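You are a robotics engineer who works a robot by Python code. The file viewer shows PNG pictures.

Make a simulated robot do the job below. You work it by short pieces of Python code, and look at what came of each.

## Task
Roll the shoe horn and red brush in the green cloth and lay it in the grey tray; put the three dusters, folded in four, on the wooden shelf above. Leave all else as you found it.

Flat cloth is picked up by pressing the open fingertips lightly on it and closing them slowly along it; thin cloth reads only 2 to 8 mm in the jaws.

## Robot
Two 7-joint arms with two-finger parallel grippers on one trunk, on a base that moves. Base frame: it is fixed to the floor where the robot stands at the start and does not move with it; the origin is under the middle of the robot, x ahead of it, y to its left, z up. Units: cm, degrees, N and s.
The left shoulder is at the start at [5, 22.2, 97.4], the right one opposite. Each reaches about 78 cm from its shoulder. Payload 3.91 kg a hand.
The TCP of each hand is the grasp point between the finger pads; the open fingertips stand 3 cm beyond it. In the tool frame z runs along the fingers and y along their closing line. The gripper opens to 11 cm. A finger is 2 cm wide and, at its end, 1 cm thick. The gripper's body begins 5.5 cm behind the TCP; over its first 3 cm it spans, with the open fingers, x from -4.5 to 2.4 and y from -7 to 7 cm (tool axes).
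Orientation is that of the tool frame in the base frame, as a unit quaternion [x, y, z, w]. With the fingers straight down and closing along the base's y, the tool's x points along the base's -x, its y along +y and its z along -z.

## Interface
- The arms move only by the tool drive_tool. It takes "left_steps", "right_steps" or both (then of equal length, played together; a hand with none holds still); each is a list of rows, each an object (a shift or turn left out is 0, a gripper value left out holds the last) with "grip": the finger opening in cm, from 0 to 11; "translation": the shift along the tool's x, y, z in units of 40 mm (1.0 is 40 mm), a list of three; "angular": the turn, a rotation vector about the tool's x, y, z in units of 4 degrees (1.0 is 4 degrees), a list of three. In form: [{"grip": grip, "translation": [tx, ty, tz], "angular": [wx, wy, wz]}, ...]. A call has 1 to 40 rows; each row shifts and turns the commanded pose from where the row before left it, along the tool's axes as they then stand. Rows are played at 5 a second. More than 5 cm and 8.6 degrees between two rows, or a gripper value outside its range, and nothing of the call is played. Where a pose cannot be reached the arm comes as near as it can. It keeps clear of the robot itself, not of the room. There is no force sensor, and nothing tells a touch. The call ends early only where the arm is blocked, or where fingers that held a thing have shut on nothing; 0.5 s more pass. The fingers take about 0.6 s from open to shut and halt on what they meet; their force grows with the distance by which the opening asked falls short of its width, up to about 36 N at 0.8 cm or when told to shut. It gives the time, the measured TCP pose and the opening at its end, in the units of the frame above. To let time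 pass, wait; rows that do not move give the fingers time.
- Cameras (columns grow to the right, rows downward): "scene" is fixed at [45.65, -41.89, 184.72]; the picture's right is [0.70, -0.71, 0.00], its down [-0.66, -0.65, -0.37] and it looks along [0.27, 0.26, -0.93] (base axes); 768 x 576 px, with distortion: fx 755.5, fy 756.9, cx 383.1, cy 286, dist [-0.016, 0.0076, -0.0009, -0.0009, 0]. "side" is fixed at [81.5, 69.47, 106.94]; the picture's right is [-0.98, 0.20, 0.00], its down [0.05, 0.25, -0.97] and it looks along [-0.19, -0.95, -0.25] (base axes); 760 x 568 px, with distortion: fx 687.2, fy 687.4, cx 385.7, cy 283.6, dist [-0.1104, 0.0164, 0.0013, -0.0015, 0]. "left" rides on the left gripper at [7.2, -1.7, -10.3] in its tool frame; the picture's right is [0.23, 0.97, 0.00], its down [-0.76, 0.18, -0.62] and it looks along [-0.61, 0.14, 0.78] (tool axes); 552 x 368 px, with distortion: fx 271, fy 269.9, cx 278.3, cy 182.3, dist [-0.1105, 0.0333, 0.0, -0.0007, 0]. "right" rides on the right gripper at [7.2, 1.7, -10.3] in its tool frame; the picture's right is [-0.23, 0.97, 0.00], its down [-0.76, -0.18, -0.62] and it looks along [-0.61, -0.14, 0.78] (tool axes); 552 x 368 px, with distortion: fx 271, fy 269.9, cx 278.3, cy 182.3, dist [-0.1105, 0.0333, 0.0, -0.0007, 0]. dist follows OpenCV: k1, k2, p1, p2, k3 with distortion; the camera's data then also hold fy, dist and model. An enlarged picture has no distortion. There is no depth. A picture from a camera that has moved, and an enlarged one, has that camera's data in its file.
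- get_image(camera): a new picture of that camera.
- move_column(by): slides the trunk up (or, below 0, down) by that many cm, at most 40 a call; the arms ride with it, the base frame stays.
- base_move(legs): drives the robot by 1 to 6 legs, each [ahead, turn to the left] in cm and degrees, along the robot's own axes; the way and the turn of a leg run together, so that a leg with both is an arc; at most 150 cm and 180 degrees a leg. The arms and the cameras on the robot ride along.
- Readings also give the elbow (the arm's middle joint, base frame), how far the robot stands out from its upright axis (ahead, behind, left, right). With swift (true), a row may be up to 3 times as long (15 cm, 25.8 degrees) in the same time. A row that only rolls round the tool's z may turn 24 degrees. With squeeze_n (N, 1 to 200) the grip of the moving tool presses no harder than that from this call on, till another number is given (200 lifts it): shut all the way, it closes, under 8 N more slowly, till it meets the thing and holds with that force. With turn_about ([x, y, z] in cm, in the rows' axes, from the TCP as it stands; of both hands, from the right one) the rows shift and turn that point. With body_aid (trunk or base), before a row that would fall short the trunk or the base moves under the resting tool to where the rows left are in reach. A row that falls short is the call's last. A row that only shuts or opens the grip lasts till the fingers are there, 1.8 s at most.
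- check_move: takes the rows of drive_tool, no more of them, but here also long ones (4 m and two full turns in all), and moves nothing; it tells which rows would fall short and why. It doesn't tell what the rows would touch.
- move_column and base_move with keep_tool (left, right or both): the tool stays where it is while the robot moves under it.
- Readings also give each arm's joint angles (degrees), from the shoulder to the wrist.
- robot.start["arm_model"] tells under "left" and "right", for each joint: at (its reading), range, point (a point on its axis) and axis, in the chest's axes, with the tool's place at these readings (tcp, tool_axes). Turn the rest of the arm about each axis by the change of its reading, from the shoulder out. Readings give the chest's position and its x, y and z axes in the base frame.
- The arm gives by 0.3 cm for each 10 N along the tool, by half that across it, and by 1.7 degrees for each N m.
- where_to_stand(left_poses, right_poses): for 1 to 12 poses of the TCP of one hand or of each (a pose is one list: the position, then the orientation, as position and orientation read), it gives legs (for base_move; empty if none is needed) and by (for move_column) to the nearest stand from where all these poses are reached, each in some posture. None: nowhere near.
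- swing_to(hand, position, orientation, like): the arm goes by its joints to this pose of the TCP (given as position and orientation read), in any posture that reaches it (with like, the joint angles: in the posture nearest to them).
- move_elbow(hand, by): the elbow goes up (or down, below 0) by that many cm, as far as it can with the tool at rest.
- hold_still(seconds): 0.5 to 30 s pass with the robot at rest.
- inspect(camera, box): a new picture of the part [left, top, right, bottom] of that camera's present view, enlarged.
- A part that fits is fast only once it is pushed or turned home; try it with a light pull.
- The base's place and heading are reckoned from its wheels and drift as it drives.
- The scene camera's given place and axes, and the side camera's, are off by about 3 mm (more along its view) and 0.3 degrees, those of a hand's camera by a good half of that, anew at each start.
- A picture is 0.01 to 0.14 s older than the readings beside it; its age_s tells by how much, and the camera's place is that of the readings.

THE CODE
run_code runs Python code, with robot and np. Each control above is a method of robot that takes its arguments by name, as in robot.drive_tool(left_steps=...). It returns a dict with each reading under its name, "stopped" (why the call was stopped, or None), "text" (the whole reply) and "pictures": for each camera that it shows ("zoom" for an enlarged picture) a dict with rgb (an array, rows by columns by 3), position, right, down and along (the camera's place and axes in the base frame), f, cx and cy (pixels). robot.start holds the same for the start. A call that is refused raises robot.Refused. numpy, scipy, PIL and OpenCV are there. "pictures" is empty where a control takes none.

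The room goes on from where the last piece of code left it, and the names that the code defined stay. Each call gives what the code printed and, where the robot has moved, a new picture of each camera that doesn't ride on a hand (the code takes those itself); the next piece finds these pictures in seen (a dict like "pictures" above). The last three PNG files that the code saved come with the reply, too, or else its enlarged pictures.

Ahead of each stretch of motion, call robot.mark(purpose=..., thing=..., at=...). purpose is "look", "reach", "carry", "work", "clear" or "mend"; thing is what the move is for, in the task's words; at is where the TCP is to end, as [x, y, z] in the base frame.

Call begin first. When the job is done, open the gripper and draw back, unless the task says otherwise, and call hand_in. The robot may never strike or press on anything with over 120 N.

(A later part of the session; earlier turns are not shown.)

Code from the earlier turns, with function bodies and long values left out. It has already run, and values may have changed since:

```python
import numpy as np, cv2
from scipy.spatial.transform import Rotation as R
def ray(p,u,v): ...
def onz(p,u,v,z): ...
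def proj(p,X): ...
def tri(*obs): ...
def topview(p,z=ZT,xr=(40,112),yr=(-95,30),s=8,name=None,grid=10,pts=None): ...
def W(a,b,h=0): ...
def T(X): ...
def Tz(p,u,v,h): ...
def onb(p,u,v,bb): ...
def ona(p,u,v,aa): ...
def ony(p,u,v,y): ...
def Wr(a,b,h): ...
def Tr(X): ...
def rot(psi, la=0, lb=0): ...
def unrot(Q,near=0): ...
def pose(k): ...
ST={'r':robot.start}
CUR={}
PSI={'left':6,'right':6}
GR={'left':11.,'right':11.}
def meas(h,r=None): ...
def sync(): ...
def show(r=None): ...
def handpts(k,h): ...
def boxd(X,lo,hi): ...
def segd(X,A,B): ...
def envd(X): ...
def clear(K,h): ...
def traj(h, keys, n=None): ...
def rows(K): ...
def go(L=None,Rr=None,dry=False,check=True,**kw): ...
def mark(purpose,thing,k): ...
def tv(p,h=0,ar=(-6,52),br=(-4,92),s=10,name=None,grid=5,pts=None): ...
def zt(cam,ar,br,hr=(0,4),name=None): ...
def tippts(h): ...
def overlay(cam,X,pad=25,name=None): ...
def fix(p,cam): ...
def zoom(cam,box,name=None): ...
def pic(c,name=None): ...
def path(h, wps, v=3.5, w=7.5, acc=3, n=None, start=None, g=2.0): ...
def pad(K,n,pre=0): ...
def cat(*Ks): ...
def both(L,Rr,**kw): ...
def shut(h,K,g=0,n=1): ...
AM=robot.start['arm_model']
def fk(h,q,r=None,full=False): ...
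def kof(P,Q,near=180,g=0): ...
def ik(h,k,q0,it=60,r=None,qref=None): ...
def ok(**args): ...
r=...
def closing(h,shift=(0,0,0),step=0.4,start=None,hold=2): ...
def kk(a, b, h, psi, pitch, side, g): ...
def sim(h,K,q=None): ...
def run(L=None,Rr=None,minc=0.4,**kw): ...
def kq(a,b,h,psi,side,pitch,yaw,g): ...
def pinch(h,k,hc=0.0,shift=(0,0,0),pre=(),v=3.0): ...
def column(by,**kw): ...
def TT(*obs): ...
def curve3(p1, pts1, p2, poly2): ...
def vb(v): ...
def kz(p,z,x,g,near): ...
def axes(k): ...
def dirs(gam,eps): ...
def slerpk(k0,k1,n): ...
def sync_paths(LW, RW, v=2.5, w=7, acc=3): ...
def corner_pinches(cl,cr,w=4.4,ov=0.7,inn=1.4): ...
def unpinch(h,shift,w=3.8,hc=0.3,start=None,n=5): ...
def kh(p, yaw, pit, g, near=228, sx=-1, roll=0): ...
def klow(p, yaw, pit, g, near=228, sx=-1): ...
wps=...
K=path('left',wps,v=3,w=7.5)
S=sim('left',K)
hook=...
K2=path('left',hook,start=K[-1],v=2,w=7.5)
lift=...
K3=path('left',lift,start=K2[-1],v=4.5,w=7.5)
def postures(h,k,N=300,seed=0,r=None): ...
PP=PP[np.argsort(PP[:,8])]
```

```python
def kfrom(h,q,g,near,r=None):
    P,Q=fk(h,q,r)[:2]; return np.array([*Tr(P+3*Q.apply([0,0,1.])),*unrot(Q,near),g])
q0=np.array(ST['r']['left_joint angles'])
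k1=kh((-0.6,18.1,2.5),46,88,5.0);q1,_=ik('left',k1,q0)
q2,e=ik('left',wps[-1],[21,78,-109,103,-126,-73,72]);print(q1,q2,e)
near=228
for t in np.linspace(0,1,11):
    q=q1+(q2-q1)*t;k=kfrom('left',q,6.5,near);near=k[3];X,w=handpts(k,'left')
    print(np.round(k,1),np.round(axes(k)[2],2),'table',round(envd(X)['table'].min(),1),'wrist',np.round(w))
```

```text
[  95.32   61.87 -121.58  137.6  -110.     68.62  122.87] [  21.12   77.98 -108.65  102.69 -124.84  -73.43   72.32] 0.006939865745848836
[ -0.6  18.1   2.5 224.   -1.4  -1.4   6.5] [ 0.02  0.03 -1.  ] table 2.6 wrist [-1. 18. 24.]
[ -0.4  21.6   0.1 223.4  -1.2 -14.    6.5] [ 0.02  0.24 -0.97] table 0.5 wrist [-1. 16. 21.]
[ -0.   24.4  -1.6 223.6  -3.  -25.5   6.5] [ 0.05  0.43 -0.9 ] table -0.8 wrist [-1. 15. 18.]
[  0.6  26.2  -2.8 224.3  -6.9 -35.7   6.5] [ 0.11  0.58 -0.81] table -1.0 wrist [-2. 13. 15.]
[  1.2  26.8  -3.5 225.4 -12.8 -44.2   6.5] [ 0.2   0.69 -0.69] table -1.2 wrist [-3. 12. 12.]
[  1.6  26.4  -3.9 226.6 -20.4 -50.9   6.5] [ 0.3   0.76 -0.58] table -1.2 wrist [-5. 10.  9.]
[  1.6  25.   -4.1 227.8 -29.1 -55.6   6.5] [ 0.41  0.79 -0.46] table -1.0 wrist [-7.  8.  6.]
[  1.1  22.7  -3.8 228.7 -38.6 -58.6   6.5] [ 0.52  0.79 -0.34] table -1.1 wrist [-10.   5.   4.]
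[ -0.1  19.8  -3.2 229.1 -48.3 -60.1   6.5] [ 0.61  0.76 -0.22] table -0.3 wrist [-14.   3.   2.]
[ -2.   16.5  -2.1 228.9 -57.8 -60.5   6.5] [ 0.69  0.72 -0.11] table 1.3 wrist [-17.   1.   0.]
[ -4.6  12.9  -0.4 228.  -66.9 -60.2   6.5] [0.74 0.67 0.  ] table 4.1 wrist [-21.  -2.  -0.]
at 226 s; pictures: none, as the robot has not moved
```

```python
def chk(h,K,step=2):
    idx=list(range(0,len(K),step)); 
    if idx[-1]!=len(K)-1: idx.append(len(K)-1)
    return robot.check_move(**{h+'_steps':rows(K[idx])[0]})['text']
def simr(h,K,q=None,qref=None,gain=0.15,r=None):
    # with a pull away from the joint limits
    q=np.array(ST['r'][h+'_joint angles'] if q is None else q,float);lo,hi=np.array(AM[h]['range']).T;out=[]
    for k in K:
        x=(2*q-lo-hi)/(hi-lo); qr=q-gain*100*x**5
        q,e=ik(h,k,q,it=5,qref=qr,r=r);q,e=ik(h,k,q,r=r); P,Q,pts,_=fk(h,q,r,True); out.append(np.concatenate([q,[e],Tr(pts[3]),Tr(pts[5])]))
    return np.array(out)
lift=[kh((4,24,5),42,10,0),kh((13,30,14),35,15,0),kh((19,33,28),20,15,0),kh((22,34,43),5,15,0),kh((32,34,50),0,20,0),kh((43,34,48),0,20,0),kh((42,34,43),0,20,0),kh((33,34,36),0,25,0)]
for nm,mid in dict(A=[kh((-1.0,14.5,2.6),55,62,5.0),kh((-3.0,11.0,2.2),52,38,6.0),klow((-5.0,11.6,-2.8),45,12,6.5)],
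                   B=[kh((-1.2,14.8,2.2),50,65,5.0),kh((-3.2,12.0,1.3),46,42,6.0),klow((-5.0,11.8,-3.2),43,15,6.5)],
                   C=[kh((-1.2,15.2,2.0),60,68,5.0),kh((-3.6,13.0,0.8),60,44,6.0),klow((-5.0,12.6,-3.4),52,18,6.5)]).items():
    wps=[kh((-0.6,18.1,1.6),46,88,4.0)]+mid+[klow((-4.6,12.9,-3.7),42,0,6.5)]
    K=path('left',wps,v=3,w=7.5);K2=path('left',hook,start=K[-1],v=2,w=7.5);K3=path('left',lift,start=K2[-1],v=4.5,w=7.5)
    print(nm,chk('left',K,1));print(chk('left',cat(K,K2,K3),2))
    print(np.round(simr('left',cat(K,K2,K3),gain=0.4)[::2],0))
```

```text
A every row is in reach
every row is in reach
[[  87.   60. -117.  135. -114.   69.  127.    0.   -8.   -8.   33.   -1.   18.   22.]
 [  82.   64. -109.  137. -113.   73.  121.    0.   -9.   -9.   32.   -1.   18.   24.]
 [  77.   76. -105.  140. -116.   65.  107.    0.  -15.  -11.   32.   -3.   13.   24.]
 [  69.   93. -103.  141. -115.   43.   87.    0.  -24.  -13.   34.   -6.    7.   22.]
 [  60.  104. -104.  136.  -95.   20.   57.    0.  -29.  -12.   37.  -10.    2.   20.]
 [  85.  113. -133.  129.  -48.   21.   -1.    0.  -34.  -11.   34.  -13.   -3.   16.]
 [  98.  120. -147.  123.  -21.   27.  -35.    2.  -37.   -9.   31.  -16.   -4.   12.]
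 [  67.   92. -146.  115.   49.   51. -101.    0.  -25.  -13.   33.  -19.   -3.    6.]
 [  38.   80. -126.  106.   57.   70. -108.    0.  -21.  -12.   29.  -21.   -2.    1.]
 [  25.   78. -113.  103.   56.   74. -108.    0.  -21.  -12.   27.  -21.   -2.   -0.]
 [  20.   77. -104.  103.   56.   69. -107.    0.  -21.  -12.   26.  -19.   -1.   -0.]
 [  19.   74.  -96.  104.   57.   62. -107.    0.  -21.  -11.   25.  -16.    2.   -0.]
 [  16.   72.  -91.  106.   59.   58. -109.    0.  -21.  -11.   24.  -15.    4.   -0.]
 [  11.   73.  -89.  110.   57.   58. -112.    0.  -22.  -11.   24.  -17.    5.    0.]
 [   9.   74.  -86.  111.   57.   57. -112.    0.  -22.  -11.   24.  -17.    5.    1.]
 [   7.   73.  -83.  110.   56.   57. -111.    0.  -22.  -11.   24.  -17.    5.    0.]
 [   6.   75.  -80.  116.   61.   48. -115.    0.  -23.  -11.   25.  -15.    6.    3.]
 [  10.   76.  -71.  130.   89.   31. -137.    0.  -22.  -11.   26.  -12.   10.   10.]
 [  30.   71.  -77.  136.  133.   31. -172.    0.  -18.  -10.   24.   -7.   15.   15.]
 [  78.   62. -112.  139.  156.   48. -172.    0.   -9.   -8.   30.   -4.   19.   21.]
 [ 128.   30. -147.  141.  164.   65. -135.    4.   -2.    3.   49.   -2.   23.   28.]
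 [ 160.   -2. -147.  144.  164.   59.  -96.   17.  -12.   19.   62.   -5.   29.   35.]
 [ 170.  -21. -147.  140.  164.   29.  -57.   24.  -18.   29.   61.   -5.   31.   35.]
 [ 170.  -21. -147.  132.  164.    2.  -41.   31.  -18.   29.   61.   -2.   34.   37.]
 [ 167.    0. -147.   98.   89.  -32.    5.    0.  -16.   18.   63.    7.   34.   56.]
 [ 142.   11. -124.   76.   78.  -50.  -14.    0.   -5.   13.   57.   15.   34.   57.]
 [ 125.    7. -113.   55.   71.  -51.  -27.    0.    1.   15.   51.   22.   34.   56.]
 [ 120.   13. -109.   71.   55.  -55.  -14.    0.    2.   12.   48.   21.   34.   49.]
 [ 117.   20. -104.   89.   49.  -66.   -7.    0.    2.    9.   47.   16.   34.   46.]
 [ 115.   23. -100.   96.   48.  -71.   -6.    0.    2.    7.   46.   13.   34.   45.]]
B every row is in reach
every row is in reach
[[  87.   60. -117.  135. -114.   69.  127.    0.   -8.   -8.   33.   -1.   18.   22.]
 [  82.   64. -109.  137. -113.   73.  121.    0.   -9.   -9.   32.   -1.   18.   24.]
 [  76.   78. -105.  141. -118.   63.  109.    0.  -16.  -12.   32.   -4.   13.   24.]
 [  67.   96. -105.  142. -122.   39.   94.    0.  -25.  -13.   34.   -8.    7.   22.]
 [  57.  105. -108.  138. -118.   12.   80.    0.  -29.  -12.   37.  -12.    2.   18.]
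 [  35.  103. -102.  131. -120.  -17.   76.    0.  -27.  -12.   38.  -16.   -1.   14.]
 [  27.   95. -104.  122. -122.  -40.   74.    0.  -25.  -13.   35.  -19.   -2.    9.]
 [  19.   86. -103.  111. -124.  -60.   73.    0.  -23.  -13.   30.  -20.   -2.    4.]
 [  14.   79. -100.  104. -126.  -71.   73.    0.  -22.  -12.   27.  -21.   -2.    0.]
 [  11.   78.  -96.  103. -127.  -71.   74.    0.  -23.  -12.   26.  -20.   -2.   -0.]
 [  13.   76.  -92.  104. -125.  -64.   75.    0.  -22.  -11.   25.  -17.    0.   -0.]
 [  14.   73.  -90.  105. -123.  -59.   73.    0.  -21.  -11.   24.  -15.    3.   -0.]
 [  12.   72.  -90.  109. -122.  -58.   68.    0.  -22.  -11.   24.  -16.    5.   -0.]
 [  11.   74.  -89.  111. -122.  -57.   67.    0.  -22.  -11.   24.  -17.    5.    1.]
 [  11.   73.  -88.  110. -123.  -58.   68.    0.  -22.  -11.   24.  -17.    5.    0.]
 [  11.   74.  -87.  111. -122.  -55.   67.    0.  -22.  -11.   24.  -16.    5.    1.]
 [  14.   77.  -82.  124. -108.  -40.   57.    0.  -22.  -12.   26.  -13.    8.    6.]
 [  21.   74.  -76.  134.  -69.  -29.   25.    0.  -20.  -11.   25.   -9.   13.   13.]
 [  39.   67.  -79.  138.  -28.  -36.   -4.    0.  -15.  -10.   24.   -5.   17.   18.]
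 [  53.   58.  -77.  140.   -4.  -52.  -16.    0.  -10.   -7.   24.   -3.   21.   25.]
 [  64.   47.  -71.  139.    9.  -71.  -19.    0.   -4.   -4.   26.   -1.   25.   31.]
 [  76.   36.  -66.  135.   20.  -87.  -20.    0.    1.    1.   29.   -1.   28.   39.]
 [  90.   27.  -63.  125.   29.  -99.  -20.    0.    3.    5.   35.    0.   31.   46.]
 [ 101.   23.  -64.  110.   36.  -98.  -23.    0.    3.    7.   40.    4.   33.   53.]
 [ 107.   18.  -67.   87.   40.  -88.  -30.    0.    3.   10.   44.   11.   34.   58.]
 [ 107.   10.  -71.   63.   40.  -72.  -38.    0.    4.   14.   43.   20.   34.   57.]
 [ 102.   11.  -73.   63.   37.  -68.  -36.    0.    5.   13.   41.   22.   34.   52.]
 [  96.   17.  -75.   81.   33.  -74.  -26.    0.    5.   10.   38.   18.   34.   47.]
 [  95.   22.  -76.   94.   34.  -83.  -21.    0.    4.    8.   37.   14.   34.   45.]]
C every row is in reach
every row is in reach
[[  87.   60. -117.  135. -114.   69.  127.    0.   -8.   -8.   33.   -1.   18.   22.]
 [  82.   64. -109.  137. -113.   73.  120.    0.   -9.   -9.   32.   -1.   17.   24.]
 [  77.   77. -105.  140. -116.   64.  101.    0.  -16.  -12.   32.   -3.   13.   24.]
 [  69.   93. -103.  139. -112.   43.   79.    0.  -24.  -13.   34.   -6.    7.   22.]
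 [  61.  102. -107.  134.  -83.   20.   39.    0.  -28.  -13.   36.  -10.    1.   18.]
 [  88.  108. -140.  126.  -36.   21.  -18.    0.  -32.  -12.   33.  -13.   -2.   14.]
 [  79.   98. -147.  118.   27.   34.  -81.    0.  -27.  -13.   33.  -16.   -3.    9.]
 [  51.   87. -132.  111.   50.   55. -102.    0.  -22.  -13.   31.  -19.   -3.    5.]
 [  31.   80. -118.  105.   55.   70. -107.    0.  -21.  -12.   28.  -20.   -2.    1.]
 [  21.   78. -109.  103.   55.   73. -108.    0.  -22.  -12.   27.  -21.   -2.   -0.]
 [  17.   77. -100.  103.   55.   69. -106.    0.  -22.  -12.   26.  -19.   -1.   -0.]
 [  17.   74.  -93.  104.   57.   62. -106.    0.  -21.  -11.   25.  -16.    2.   -0.]
 [  14.   72.  -89.  106.   58.   58. -109.    0.  -21.  -11.   24.  -15.    4.   -0.]
 [  10.   73.  -87.  110.   57.   57. -112.    0.  -22.  -11.   24.  -17.    5.    0.]
 [   7.   74.  -84.  111.   56.   57. -112.    0.  -22.  -11.   24.  -17.    5.    1.]
 [   5.   73.  -82.  110.   56.   56. -111.    0.  -23.  -11.   24.  -17.    5.    0.]
 [   5.   75.  -78.  116.   61.   48. -115.    0.  -23.  -11.   25.  -15.    6.    3.]
 [   9.   76.  -70.  130.   89.   31. -137.    0.  -22.  -11.   26.  -12.   10.   10.]
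 [  30.   71.  -77.  136.  133.   31. -172.    0.  -18.  -10.   24.   -7.   15.   15.]
 [  78.   62. -112.  139.  156.   48. -172.    0.   -9.   -8.   30.   -4.   19.   21.]
 [ 128.   30. -147.  141.  164.   65. -135.    4.   -2.    3.   49.   -2.   23.   28.]
 [ 160.   -2. -147.  144.  164.   59.  -96.   17.  -12.   19.   62.   -5.   29.   35.]
 [ 170.  -21. -147.  140.  164.   29.  -57.   24.  -18.   29.   61.   -5.   31.   35.]
 [ 170.  -21. -147.  132.  164.    2.  -41.   31.  -18.   29.   61.   -2.   34.   37.]
 [ 167.    0. -147.   98.   89.  -32.    5.    0.  -16.   18.   63.    7.   34.   56.]
 [ 142.   11. -124.   76.   78.  -50.  -14.    0.   -5.   13.   57.   15.   34.   57.]
 [ 125.    7. -113.   55.   71.  -51.  -27.    0.    1.   15.   51.   22.   34.   56.]
 [ 120.   13. -109.   71.   55.  -55.  -14.    0.    2.   12.   48.   21.   34.   49.]
 [ 117.   20. -104.   89.   49.  -66.   -7.    0.    2.    9.   47.   16.   34.   46.]
 [ 115.   23. -100.   96.   48.  -71.   -6.    0.    2.    7.   46.   13.   34.   45.]]
at 226 s; pictures: scene, side
```

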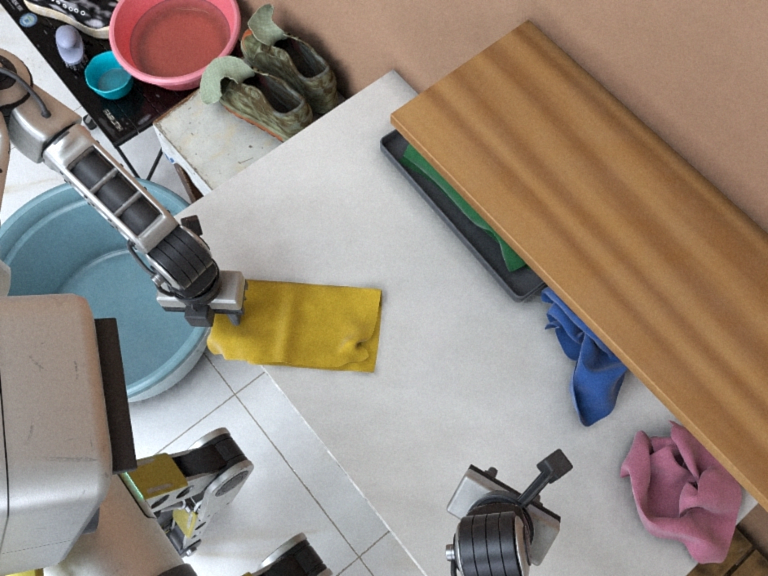

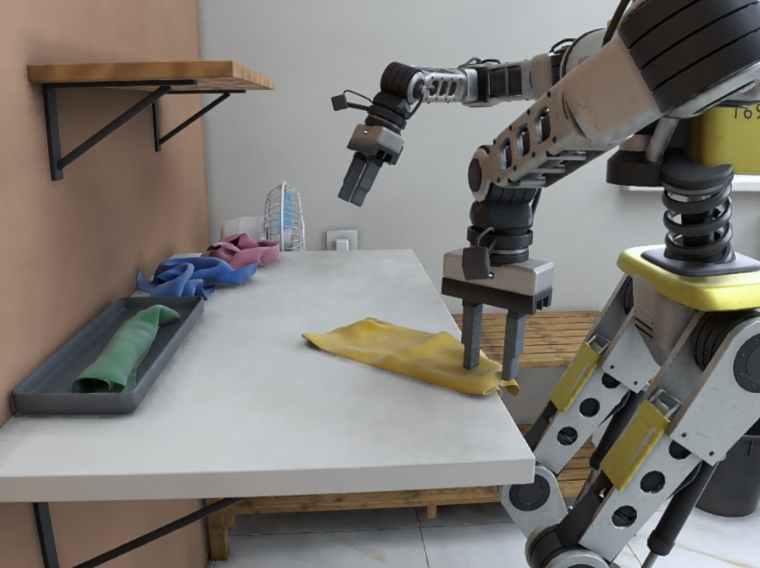

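```python
wps=[kh((-0.6,18.1,1.6),46,88,4.0),kh((-1.2,14.8,2.2),50,65,5.0),kh((-3.2,12.0,1.3),46,42,6.0),klow((-5.0,11.8,-3.2),43,15,6.5),klow((-4.6,12.9,-3.7),42,0,6.5)]
K=path('left',wps,v=3,w=7.0)
mark('reach','yellow duster',wps[-1])
run(K);show()
l=pic('left','l.png');zd2=zoom('side',[440,320,580,425],'zd2.png');zs2=zt('scene',(-8,8),(8,32),(-4,3),'zs2.png')
```

```text
left rows 17 max step [1.5 8.3] {'table': (0.1, 0)}
left tip [ -4.42  12.96  -0.55 227.63 -66.75 -60.68   6.4 ] j [32.5, 76.4, -121.7, 102.1, 57.6, 75.7, -109.0] elb [-20.14 -11.59  26.6 ]
right tip [ 14.09  64.04  13.14 199.95 -25.15   7.69   4.64] j [86.4, 72.7, -89.4, 127.7, -109.8, 68.0, 38.5] elb [-13.48  89.3   33.8 ]
clock 232.7 stopped None chest [-29.05  39.19  34.42]
at 233 s; pictures: scene, side, l.png, zd2.png, zs2.png
```

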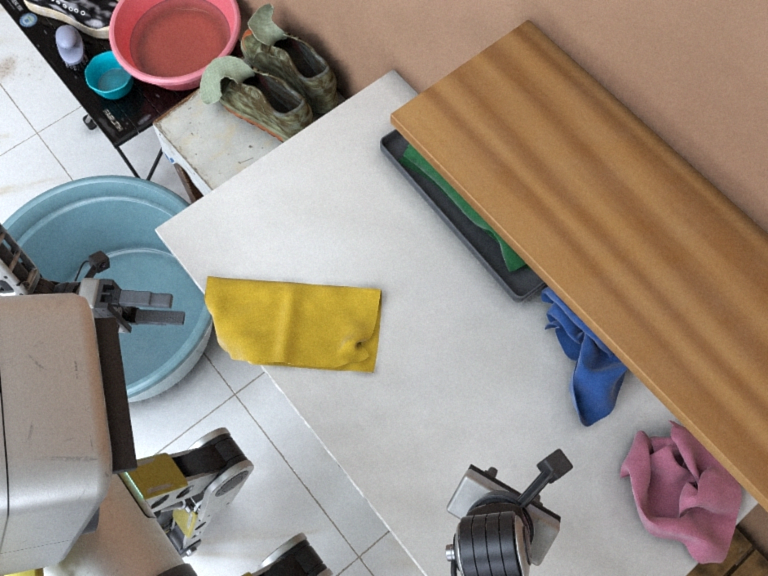

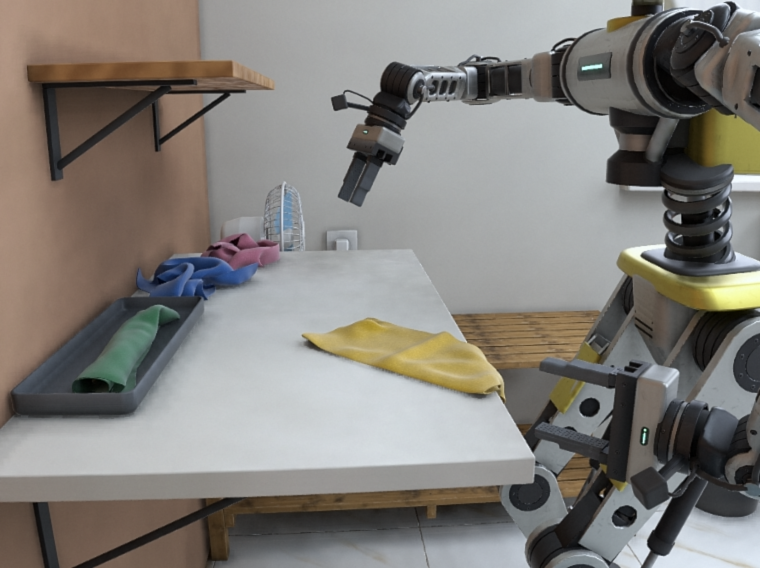

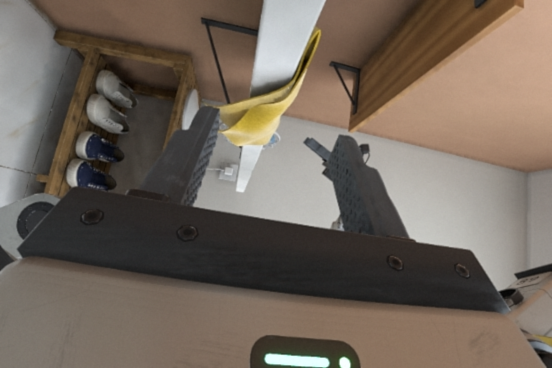

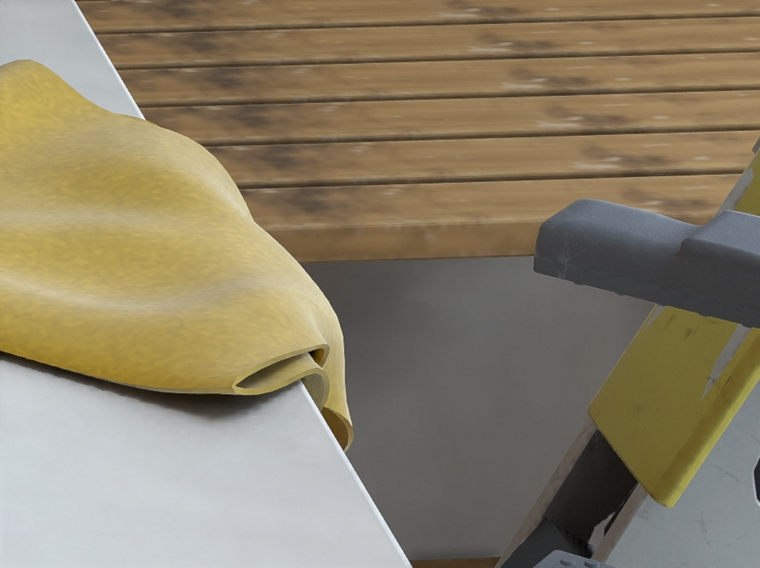

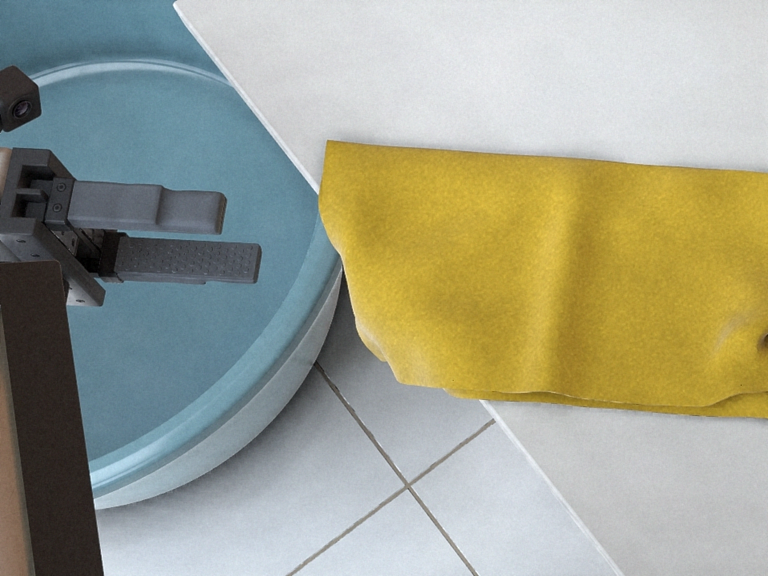

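```python
zl=zoom('left',[190,40,340,160],'zl.png')
print(T(zl['position']))
zs3=zoom('scene',[185,265,285,375],'zs3.png')
tv(zs2,0.3,(-8,8),(8,32),36,'tv.png',grid=2)
```

```text
[-9.4  -1.46 -2.17]
at 233 s; pictures: zl.png, zs3.png, tv.png
```

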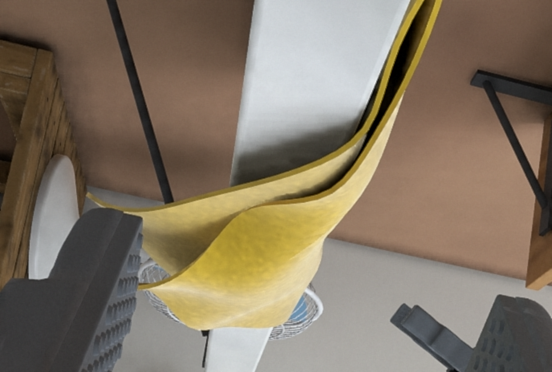

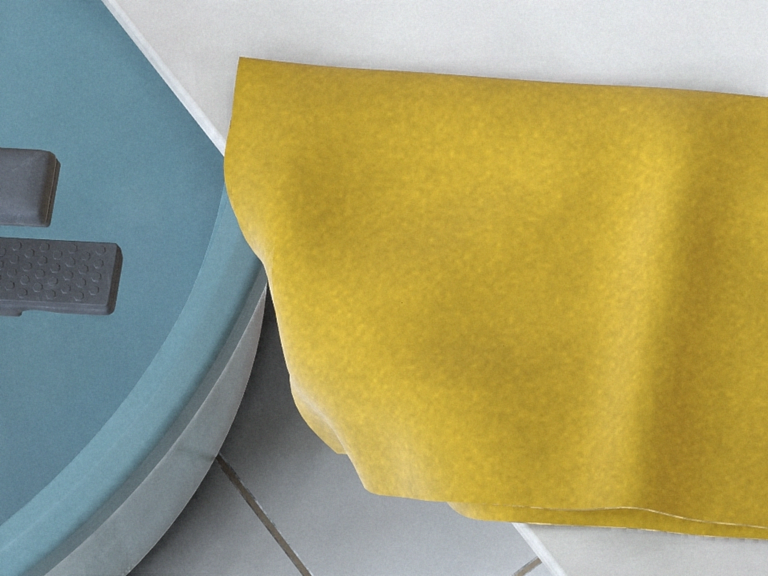

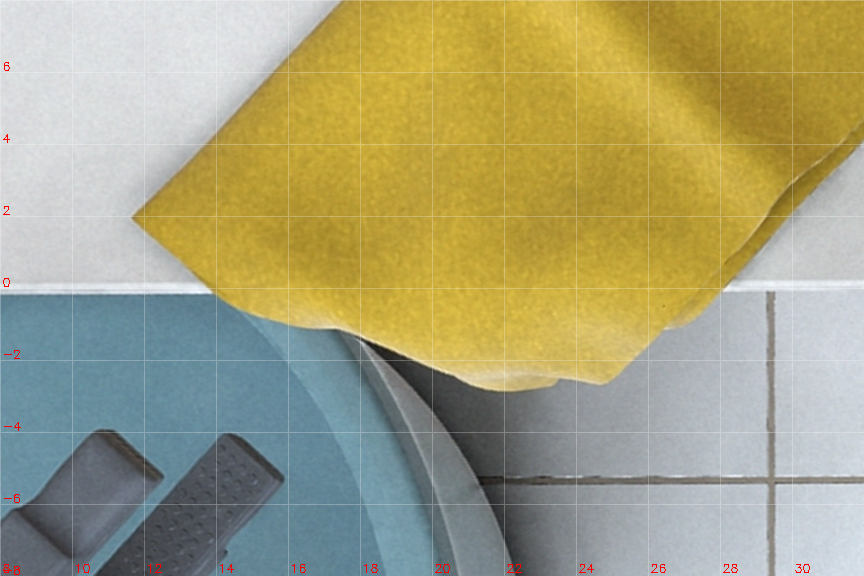

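```python
for uv in [(410,0),(385,65),(362,120)]: print('top edge',np.round(Tz(zl,*uv,0),2))
for uv in [(253,0),(232,180)]: print('bottom edge',np.round(ona(zl,*uv,0.3),2))
for a_ in (-0.1,-0.5):
    print(a_,[np.round(ona(zl,*uv,a_),1).tolist() for uv in [(360,135),(300,170),(232,187),(170,205),(130,212),(88,195)]])
for a_ in (-0.8,-1.5):
    print('top',a_,[np.round(ona(zl,*uv,a_),1).tolist() for uv in [(375,135),(330,190),(250,210),(200,260),(165,282),(140,288)]])
print('lower tip corner',Tz(zl,142,220,-3.75),Tz(zl,135,215,-3.75))
print(T(Tz(zs3,239,57,0.3)*0+W(0,0,0)),Tz(zs3,239,57,0.5))
```

```text
top edge [ 0.31 10.33  0.  ]
top edge [ 0.15 11.91  0.  ]
top edge [ 0.14 13.83  0.  ]
bottom edge [ 0.3  11.28 -2.59]
bottom edge [ 0.3  18.11 -2.52]
-0.1 [[-0.1, 14.0, 0.0], [-0.1, 16.1, -1.0], [-0.1, 17.7, -2.5], [-0.1, 19.5, -4.1], [-0.1, 20.6, -5.2], [-0.1, 20.0, -6.3]]
-0.5 [[-0.5, 13.3, -0.1], [-0.5, 15.3, -1.0], [-0.5, 16.9, -2.5], [-0.5, 18.6, -4.0], [-0.5, 19.6, -5.1], [-0.5, 19.1, -6.1]]
top -0.8 [[-0.8, 12.7, 0.1], [-0.8, 15.3, -0.3], [-0.8, 17.2, -1.9], [-0.8, 21.3, -3.1], [-0.8, 23.9, -4.1], [-0.8, 25.0, -5.0]]
top -1.5 [[-1.5, 11.6, -0.0], [-1.5, 14.0, -0.4], [-1.5, 15.7, -2.0], [-1.5, 19.5, -3.0], [-1.5, 21.8, -4.0], [-1.5, 22.9, -4.8]]
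lower tip corner [-3.99 11.59 -3.75] [-4.34 10.61 -3.75]
[0. 0. 0.] [ 1.94 11.75  0.5 ]
at 233 s; pictures: none, as the robot has not moved
```

```python
hook=[klow((1.3,18.15,-3.7),42,0,6.5)+(2.2,),klow((0.2,19.2,-3.4),43,0,6.3)+(1.2,),klow((-0.9,19.3,-2.9),43,0,5.8)+(1.0,),klow((-0.85,19.0,-0.2),43,0,2.4)+(0.9,)]
K2=path('left',hook,v=2,w=7.5,acc=2,g=1.3)
K2b=np.linspace(K2[-1],kh((-0.85,19.0,0.3),43,0,0),5)
print(np.round(K2,1))
K3=path('left',lift,start=K2b[-1],v=4.5,w=7.5)
print(chk('left',cat(K2,K2b,K3),2))
mark('reach','yellow duster',K2b[-1])
run(K2);show()
l=pic('left');zl=zoom('left',[170,60,380,230],'zl.png');zd2=zoom('side',[440,320,580,425],'zd2.png');zs2=zt('scene',(-8,8),(8,32),(-4,3),'zs2.png')
```

```text
[[ -4.6  12.9  -0.5 228.  -66.9 -60.2   6.5]
 [ -3.8  13.4  -0.5 228.  -66.9 -60.2   6.5]
 [ -1.8  14.6  -0.5 228.  -66.9 -60.2   6.5]
 [  0.1  16.1  -0.5 228.  -66.9 -60.2   6.5]
 [  1.1  17.4  -0.5 228.  -66.9 -60.2   6.5]
 [  1.2  18.4  -0.4 227.9 -66.8 -60.3   6.5]
 [  0.3  19.2  -0.3 227.  -65.8 -61.4   6.3]
 [ -0.8  19.3  -0.1 227.  -65.8 -61.4   5.9]
 [ -0.9  19.3   0.2 227.  -65.8 -61.4   5.2]
 [ -0.9  19.2   0.6 227.  -65.8 -61.4   4. ]
 [ -0.9  19.1   0.9 227.  -65.8 -61.4   2.8]
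 [ -0.8  19.    1.  227.  -65.8 -61.4   2.4]]
every row is in reach
left rows 11 max step [2.4 0.9] {'table': (0.2, 11)}
left tip [ -0.68  19.03   0.93 226.55 -65.64 -61.69   3.52] j [34.4, 73.4, -115.9, 110.5, 62.9, 64.0, -115.1] elb [-18.87 -11.03  25.5 ]
right tip [ 14.09  64.03  13.14 199.95 -25.15   7.69   4.64] j [86.4, 72.7, -89.4, 127.7, -109.8, 68.0, 38.5] elb [-13.48  89.3   33.8 ]
clock 235.4 stopped None chest [-29.05  39.18  34.42]
at 236 s; pictures: scene, side, zl.png, zd2.png, zs2.png
```

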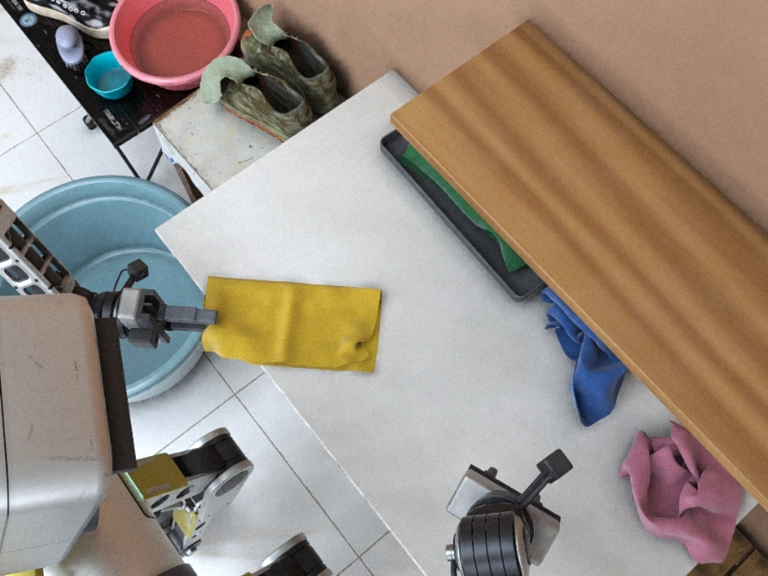

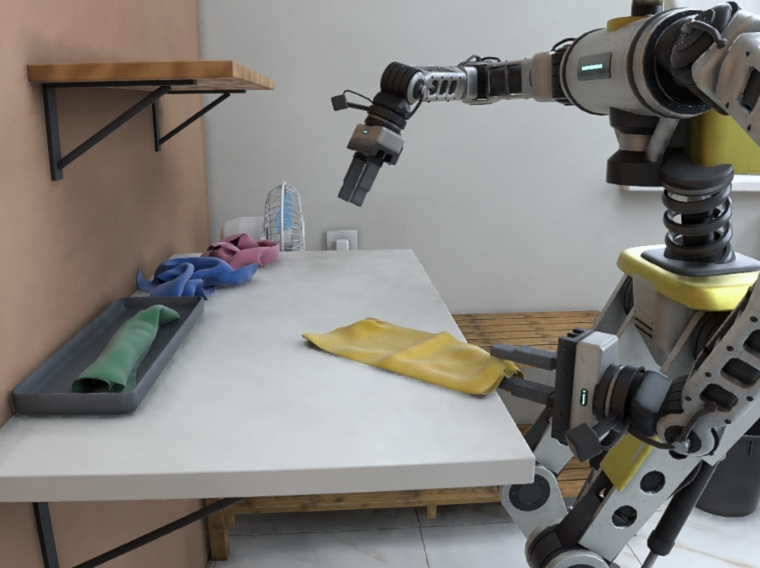

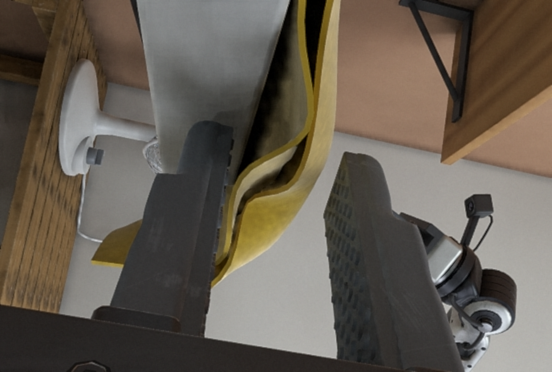

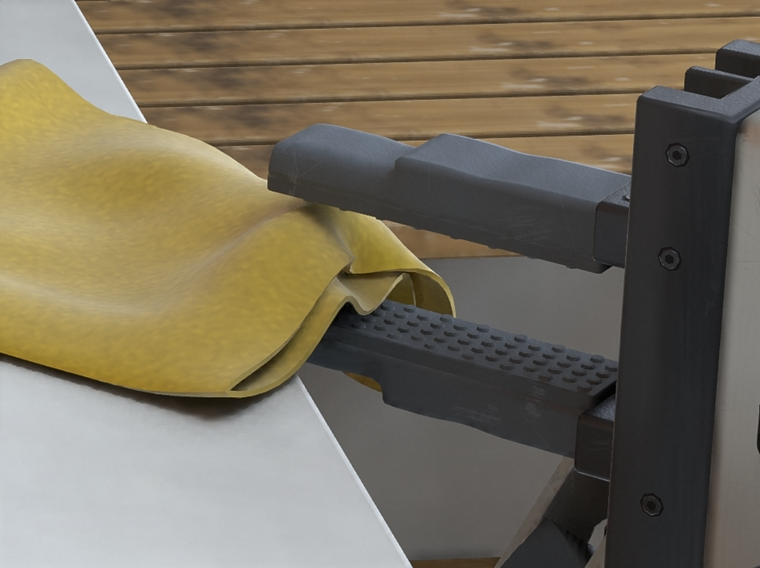

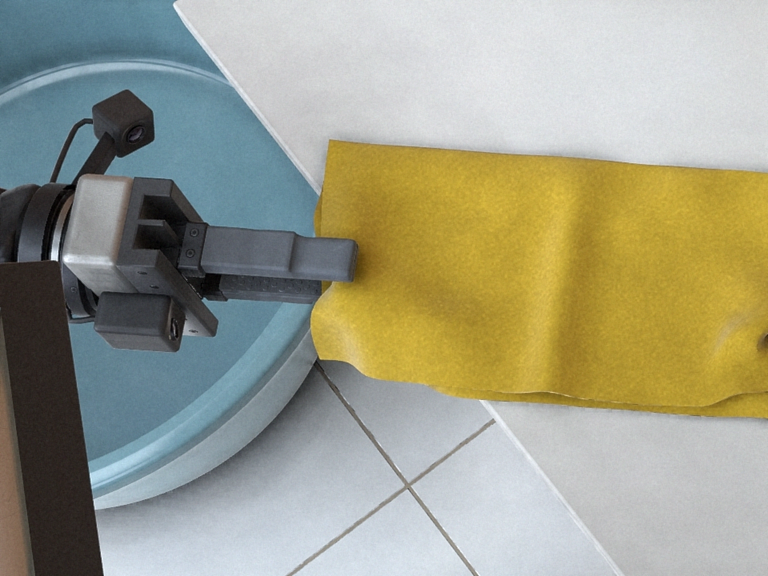

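```python
K2b=pad(np.linspace(CUR['left'],kh((-0.75,19.1,0.9),43,0,0),5),6)
lift=[kh((3.5,23,6.5),42,6,0),kh((12.5,29.5,15),35,12,0),kh((18,33,28),20,12,0),kh((20,34,46),4,12,0)]
K3=path('left',lift,start=K2b[-1],v=3.8,w=7)
KK=cat(K2b,K3)
go(KK,dry=True)
K4=path('left',[kh((24,34,53),0,15,0),kh((34,34,54),0,20,0),kh((44,34,48),0,20,0),kh((42,34,43),0,20,0),kh((33,34,36),0,25,0)],start=KK[-1])
print(chk('left',cat(KK,K4),2))
print(np.round(simr('left',cat(KK,K4),gain=0.6)[::2],0))
```

```text
left rows 24 max step [3.8 4.2] {'table': (0.1, 6)}
every row is in reach
every row is in reach
[[  28.   74. -109.  111.   61.   62. -114.    0.  -20.  -11.   25.  -17.    4.    1.]
 [  20.   75.  -99.  111.   59.   60. -113.    0.  -21.  -11.   25.  -17.    4.    1.]
 [  14.   75.  -92.  111.   58.   59. -112.    0.  -22.  -11.   25.  -17.    4.    1.]
 [  10.   75.  -87.  111.   57.   58. -111.    0.  -22.  -11.   25.  -17.    4.    1.]
 [   8.   77.  -82.  117.   60.   51. -114.    0.  -22.  -12.   26.  -16.    5.    3.]
 [  10.   79.  -74.  129.   79.   36. -128.    0.  -22.  -12.   27.  -12.    9.   10.]
 [  23.   73.  -72.  137.  121.   30. -162.    0.  -19.  -11.   25.   -8.   14.   15.]
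 [  70.   65. -107.  140.  151.   46. -172.    0.  -11.   -9.   29.   -5.   18.   21.]
 [ 113.   43. -134.  142.  164.   66. -152.    3.   -2.   -2.   42.   -3.   23.   27.]
 [ 131.   32. -132.  144.  164.   73. -145.   13.   -4.    2.   50.   -4.   26.   34.]
 [  98.   42.  -82.  144.  164.   89. -172.   21.   -1.   -1.   38.   -5.   27.   40.]
 [  94.   37.  -64.  143.  164.   98. -172.   26.    1.    1.   37.   -7.   27.   45.]
 [  93.   34.  -58.  141.  164.  101. -172.   27.    2.    2.   37.   -7.   28.   47.]
 [  93.   31.  -54.  138.  164.  102. -172.   29.    2.    3.   37.   -7.   28.   49.]
 [  98.   29.  -52.  129.  164.   99. -172.   31.    2.    4.   39.   -5.   28.   53.]
 [ 106.   32.  -62.  119.  164.   86. -172.   33.    1.    3.   43.   -1.   29.   55.]
 [ 119.   29.  -82.  105.  164.   71. -172.   33.   -0.    4.   48.    5.   32.   55.]
 [ 122.   20.  -98.   89.  164.   58. -172.   30.    0.    9.   49.   13.   34.   52.]
 [ 112.   23.  -92.   94.  164.   64. -172.   27.    2.    7.   45.   13.   34.   48.]
 [ 101.   28.  -83.  105.  164.   73. -172.   25.    3.    5.   40.   10.   32.   45.]
 [  94.   31.  -75.  116.  164.   82. -172.   26.    3.    4.   37.    6.   31.   44.]]
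at 236 s; pictures: scene, side
```

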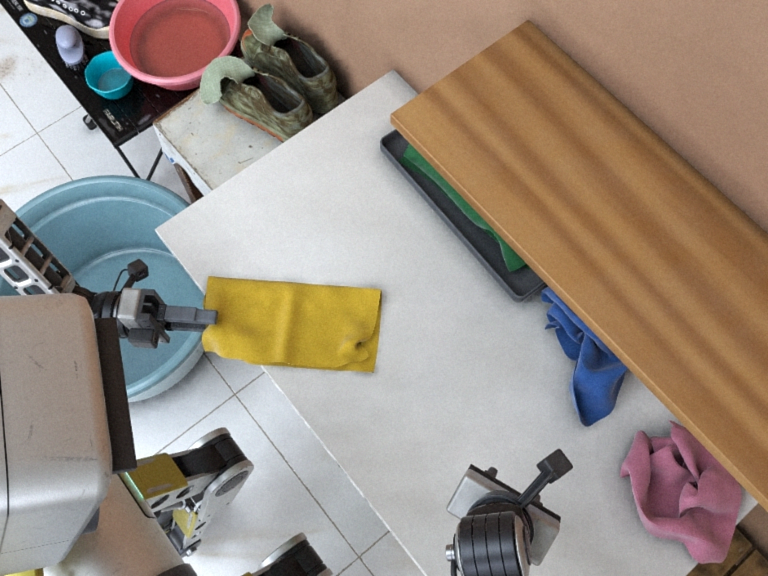

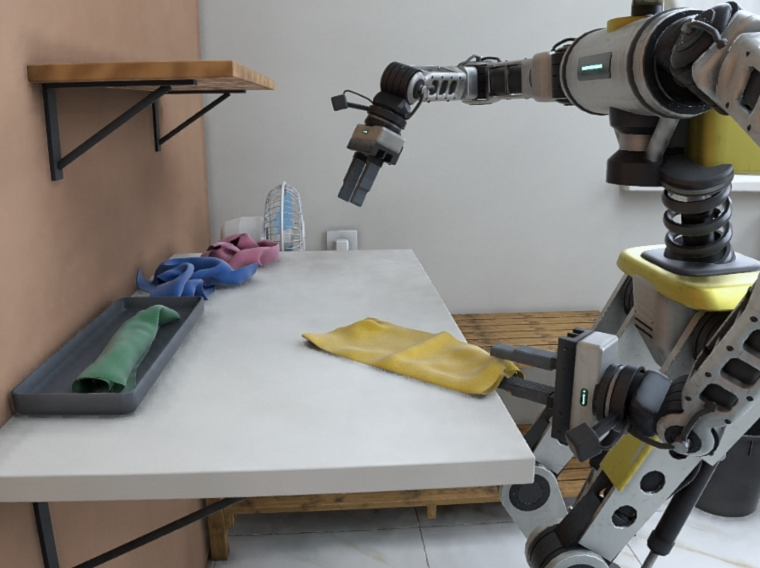

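```python
K3=path('left',[kh((2.5,22.3,6.0),43,8,0),kh((7.5,27.5,11.5),44,14,0)],start=K2b[-1],v=3.2,w=7)
S=simr('left',cat(K2b,K3),gain=0.0);q1=S[-1,:7];print(np.round(S[-1]))
kt=kh((20,34,48),3,12,0)
PP=postures('left',kt,150);PP=PP[np.argsort(-PP[:,7])];print(np.round(PP[:12]))
for qq in ([85,30,-65,125,30,-95,-20],[70,32,-55,125,30,-105,-20]):
    q2,e=ik('left',kt,qq);print(np.round(q2),e)
    near=228
    for t in np.linspace(0,1,9):
        q=q1+(q2-q1)*t;k=kfrom('left',q,0,near);near=k[3];X,w=handpts(k,'left');ax=axes(k)
        print(np.round(k[:3],1),'z',np.round(ax[2],2),'x',np.round(ax[0],2),{n:round(v.min(),1) for n,v in envd(X).items() if v.min()<8},'wrist',np.round(w))
```

```text
[  55.   77. -104.  139.  123.   28. -158.    0.  -17.  -12.   29.   -8.   13.   17.]
[[ 138.   29.  -99.  119.   55.  -81.    4.   25.   -6.    4.   54.]
 [ 131.   30.  -92.  119.   52.  -86.    1.   25.   -4.    4.   52.]
 [ 122.   29.  -83.  119.   47.  -92.   -5.   23.   -1.    4.   49.]
 [ 118.   29.  -79.  119.   46.  -94.   -7.   21.   -0.    4.   48.]
 [ 151.   26. -113.  119.   60.  -70.   11.   19.  -10.    6.   58.]
 [ 114.   28.  -74.  119.   43.  -97.  -10.   18.    1.    5.   46.]
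 [ 106.   25.  -67.  119.   38. -102.  -16.   13.    2.    6.   43.]
 [ 160.   21. -123.  119.   63.  -61.   16.   10.  -13.    8.   61.]
 [  95.   19.  -54.  119.   28. -109.  -27.    6.    4.    9.   38.]
 [  94.   19.  -54.  119. -153.  109.  153.    6.    5.    9.   38.]
 [  93.   18.  -53.  119.   26. -110.  -28.    5.    5.    9.   37.]
 [ 110.   27.  -70.  119. -140.  100.  167.    5.    2.    5.   44.]]
[ 100.   22.  -60.  119.   33. -106.  -22.] 0.001132673612787536
[ 7.5 27.5 11.5] z [ 0.7   0.67 -0.24] x [ 0.69 -0.72  0.  ] {} wrist [-8. 13. 17.]
[ 6.3 34.3 15.6] z [ 0.45  0.88 -0.17] x [ 0.88 -0.47 -0.05] {} wrist [-4. 15. 19.]
[ 4.9 38.5 17.5] z [ 0.23  0.94 -0.24] x [ 0.97 -0.25 -0.03] {} wrist [-0. 18. 23.]
[ 5.5 40.4 18.1] z [ 0.14  0.9  -0.41] x [ 0.99 -0.15  0.01] {} wrist [ 2. 21. 27.]
[ 8.7 40.8 19.4] z [ 0.22  0.79 -0.57] x [ 0.98 -0.21  0.08] {} wrist [ 4. 23. 32.]
[13.6 40.3 23.2] z [ 0.42  0.64 -0.64] x [ 0.9  -0.39  0.2 ] {} wrist [ 4. 26. 37.]
[18.2 39.  30. ] z [ 0.67  0.47 -0.57] x [ 0.7  -0.65  0.29] {} wrist [ 3. 29. 43.]
[20.7 36.9 38.9] z [ 0.87  0.27 -0.4 ] x [ 0.39 -0.89  0.25] {'shelf': np.float64(7.8)} wrist [ 1. 31. 48.]
[20. 34. 48.] z [ 0.98  0.05 -0.21] x [ 0.05 -1.    0.  ] {} wrist [-1. 33. 53.]
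[  94.   19.  -53.  119.   27. -109.  -28.] 0.00038393052989878007
[ 7.5 27.5 11.5] z [ 0.7   0.67 -0.24] x [ 0.69 -0.72  0.  ] {} wrist [-8. 13. 17.]
[ 6.1 34.7 15.7] z [ 0.44  0.88 -0.16] x [ 0.89 -0.45 -0.03] {} wrist [-4. 15. 19.]
[ 4.5 39.  17.5] z [ 0.21  0.95 -0.24] x [ 0.98 -0.22  0.01] {} wrist [-0. 18. 23.]
[ 5.2 41.1 18.1] z [ 0.13  0.9  -0.41] x [ 0.99 -0.11  0.07] {} wrist [ 2. 21. 27.]
[ 8.6 41.6 19.6] z [ 0.22  0.8  -0.56] x [ 0.97 -0.16  0.16] {} wrist [ 4. 24. 32.]
[13.7 41.3 23.8] z [ 0.44  0.66 -0.61] x [ 0.9  -0.35  0.27] {} wrist [ 4. 27. 37.]
[18.4 39.9 30.8] z [ 0.69  0.48 -0.53] x [ 0.7  -0.62  0.35] {'shelf': np.float64(7.8)} wrist [ 3. 29. 43.]
[20.7 37.5 39.6] z [ 0.89  0.28 -0.37] x [ 0.39 -0.88  0.28] {} wrist [ 1. 31. 48.]
[20. 34. 48.] z [ 0.98  0.05 -0.21] x [ 0.05 -1.    0.  ] {} wrist [-1. 33. 53.]
at 236 s; pictures: none, as the robot has not moved
```

```python
def swingsim(h,kt,like,q1=None,verbose=True):
    q1=np.array(ST['r'][h+'_joint angles'] if q1 is None else q1,float);q2,e=ik(h,kt,like);near=PSI[h];m={}
    for t in np.linspace(0,1,13):
        q=q1+(q2-q1)*t;k=kfrom(h,q,kt[6],near);near=k[3];X,w=handpts(k,h)
        for n,v in envd(X).items(): m[n]=min(m.get(n,99),round(float(v.min()),1))
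        if verbose and round(t*12)%2==0: print(np.round(k[:3],1),'z',np.round(axes(k)[2],2),'wrist',np.round(w))
    return q2,e,m
def swing(h,kt,like):
    p,Q=pose(kt); r=robot.swing_to(hand=h,position=[float(x) for x in p],orientation=[float(x) for x in Q.as_quat()],like=[float(x) for x in like])
    ST['r']=r;PSI[h]=kt[3];CUR[h]=np.array(kt,float);CUR[h][6]=GR[h]
    if r['stopped']: print(r['text']);sync()
    return r
KK=cat(K2b,K3)
mark('carry','yellow duster',kt)
run(KK,minc=0.0,squeeze_n=16);show()
q2,e,m=swingsim('left',kt,[120,29,-81,119,46,-93,-6]);print(np.round(q2),e,m)
l=pic('left','l.png')
```

```text
left rows 15 max step [2.7 2.7] {'table': (0.1, 6)}
left tip [  7.64  27.59  11.47 225.77 -54.69 -53.4    0.29] j [55.0, 77.0, -103.4, 138.4, 121.5, 27.7, -156.1] elb [-17.12 -11.54  29.1 ]
right tip [ 14.09  64.03  13.14 199.95 -25.15   7.69   4.64] j [86.4, 72.7, -89.4, 127.7, -109.8, 68.0, 38.5] elb [-13.48  89.3   33.8 ]
clock 240.9 stopped None chest [-29.05  39.19  34.43]
[ 7.6 27.6 11.4] z [ 0.7   0.68 -0.24] wrist [-8. 13. 17.]
[ 6.7 35.1 16.3] z [ 0.41  0.89 -0.18] wrist [-2. 15. 20.]
[ 6.3 38.7 18.1] z [ 0.19  0.92 -0.34] wrist [ 2. 19. 26.]
[ 9.1 39.3 19.6] z [ 0.22  0.79 -0.57] wrist [ 4. 22. 32.]
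[14.8 38.1 24.5] z [ 0.46  0.57 -0.68] wrist [ 5. 26. 39.]
[19.8 36.2 34.5] z [ 0.78  0.32 -0.54] wrist [ 3. 29. 46.]
[20. 34. 48.] z [ 0.98  0.05 -0.21] wrist [-1. 33. 53.]
[120.  29. -81. 119.  46. -93.  -6.] 0.001825275623971428 {'table': 8.3, 'shelf': 6.7, 'wall': 27.3, 'strut': 13.5, 'tray': 28.1}
at 241 s; pictures: scene, side, l.png
```

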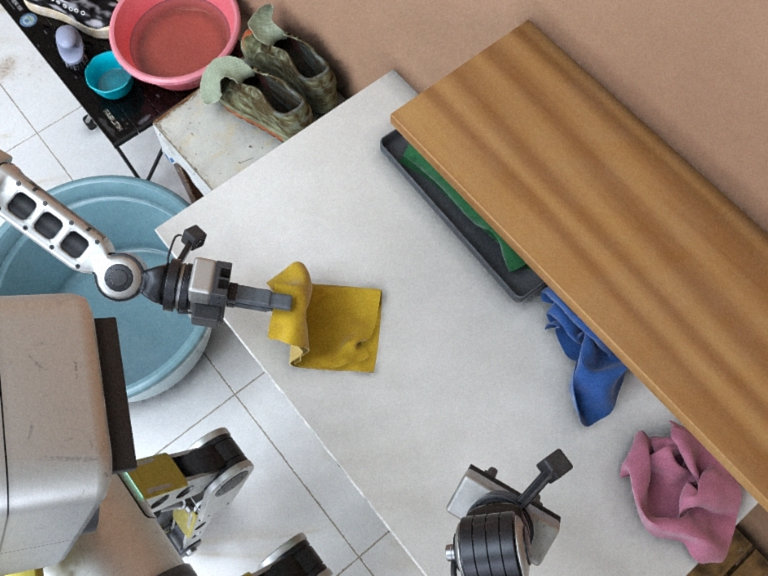

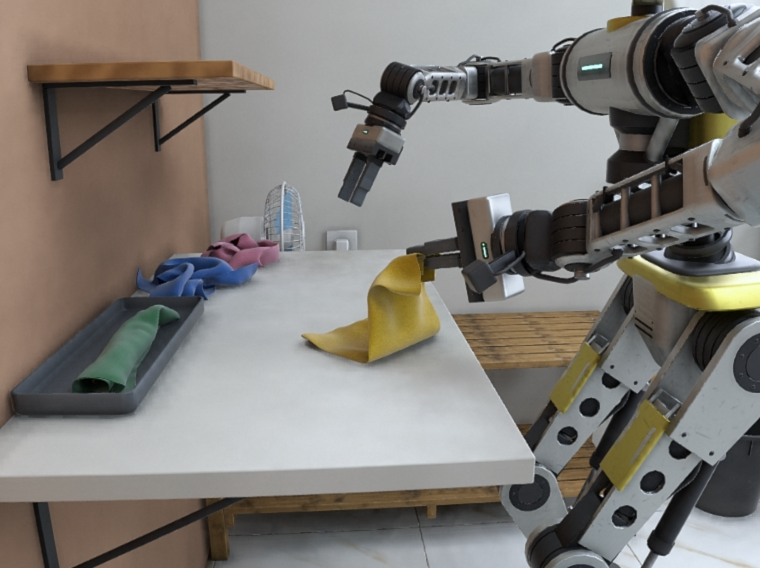

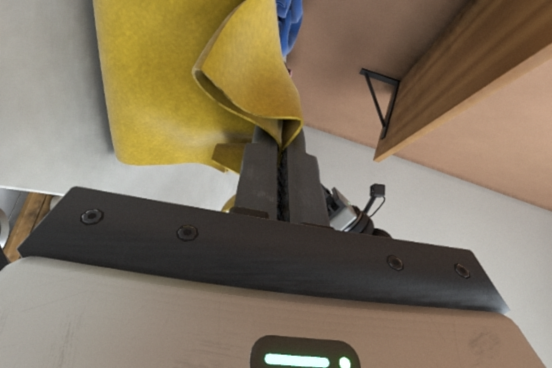

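```python
r=swing('left',kt,q2);print(r['text'][:600]);show()
l=pic('left','l.png');zd2=zt('side',(10,34),(26,42),(20,54),'zd2.png');zs2=zt('scene',(12,34),(24,44),(22,50),'zs2.png')
```

```text
Traceback (most recent call last):
  File "code85", line 1, in <module>
    r=swing('left',kt,q2);print(r['text'][:600]);show()
  File "code84", line 9, in swing
    p,Q=pose(kt); r=robot.swing_to(hand=h,position=[float(x) for x in p],orientation=[float(x) for x in Q.as_quat()],like=[float(x) for x in like])
                    ~~~~~~~~~~~~~~^^^^^^^^^^^^^^^^^^^^^^^^^^^^^^^^^^^^^^^^^^^^^^^^^^^^^^^^^^^^^^^^^^^^^^^^^^^^^^^^^^^^^^^^^^^^^^^^^^^^^^^^^^^^^^^^^
Refused: it found no way there; nothing moved
at 241 s; pictures: scene, side
```

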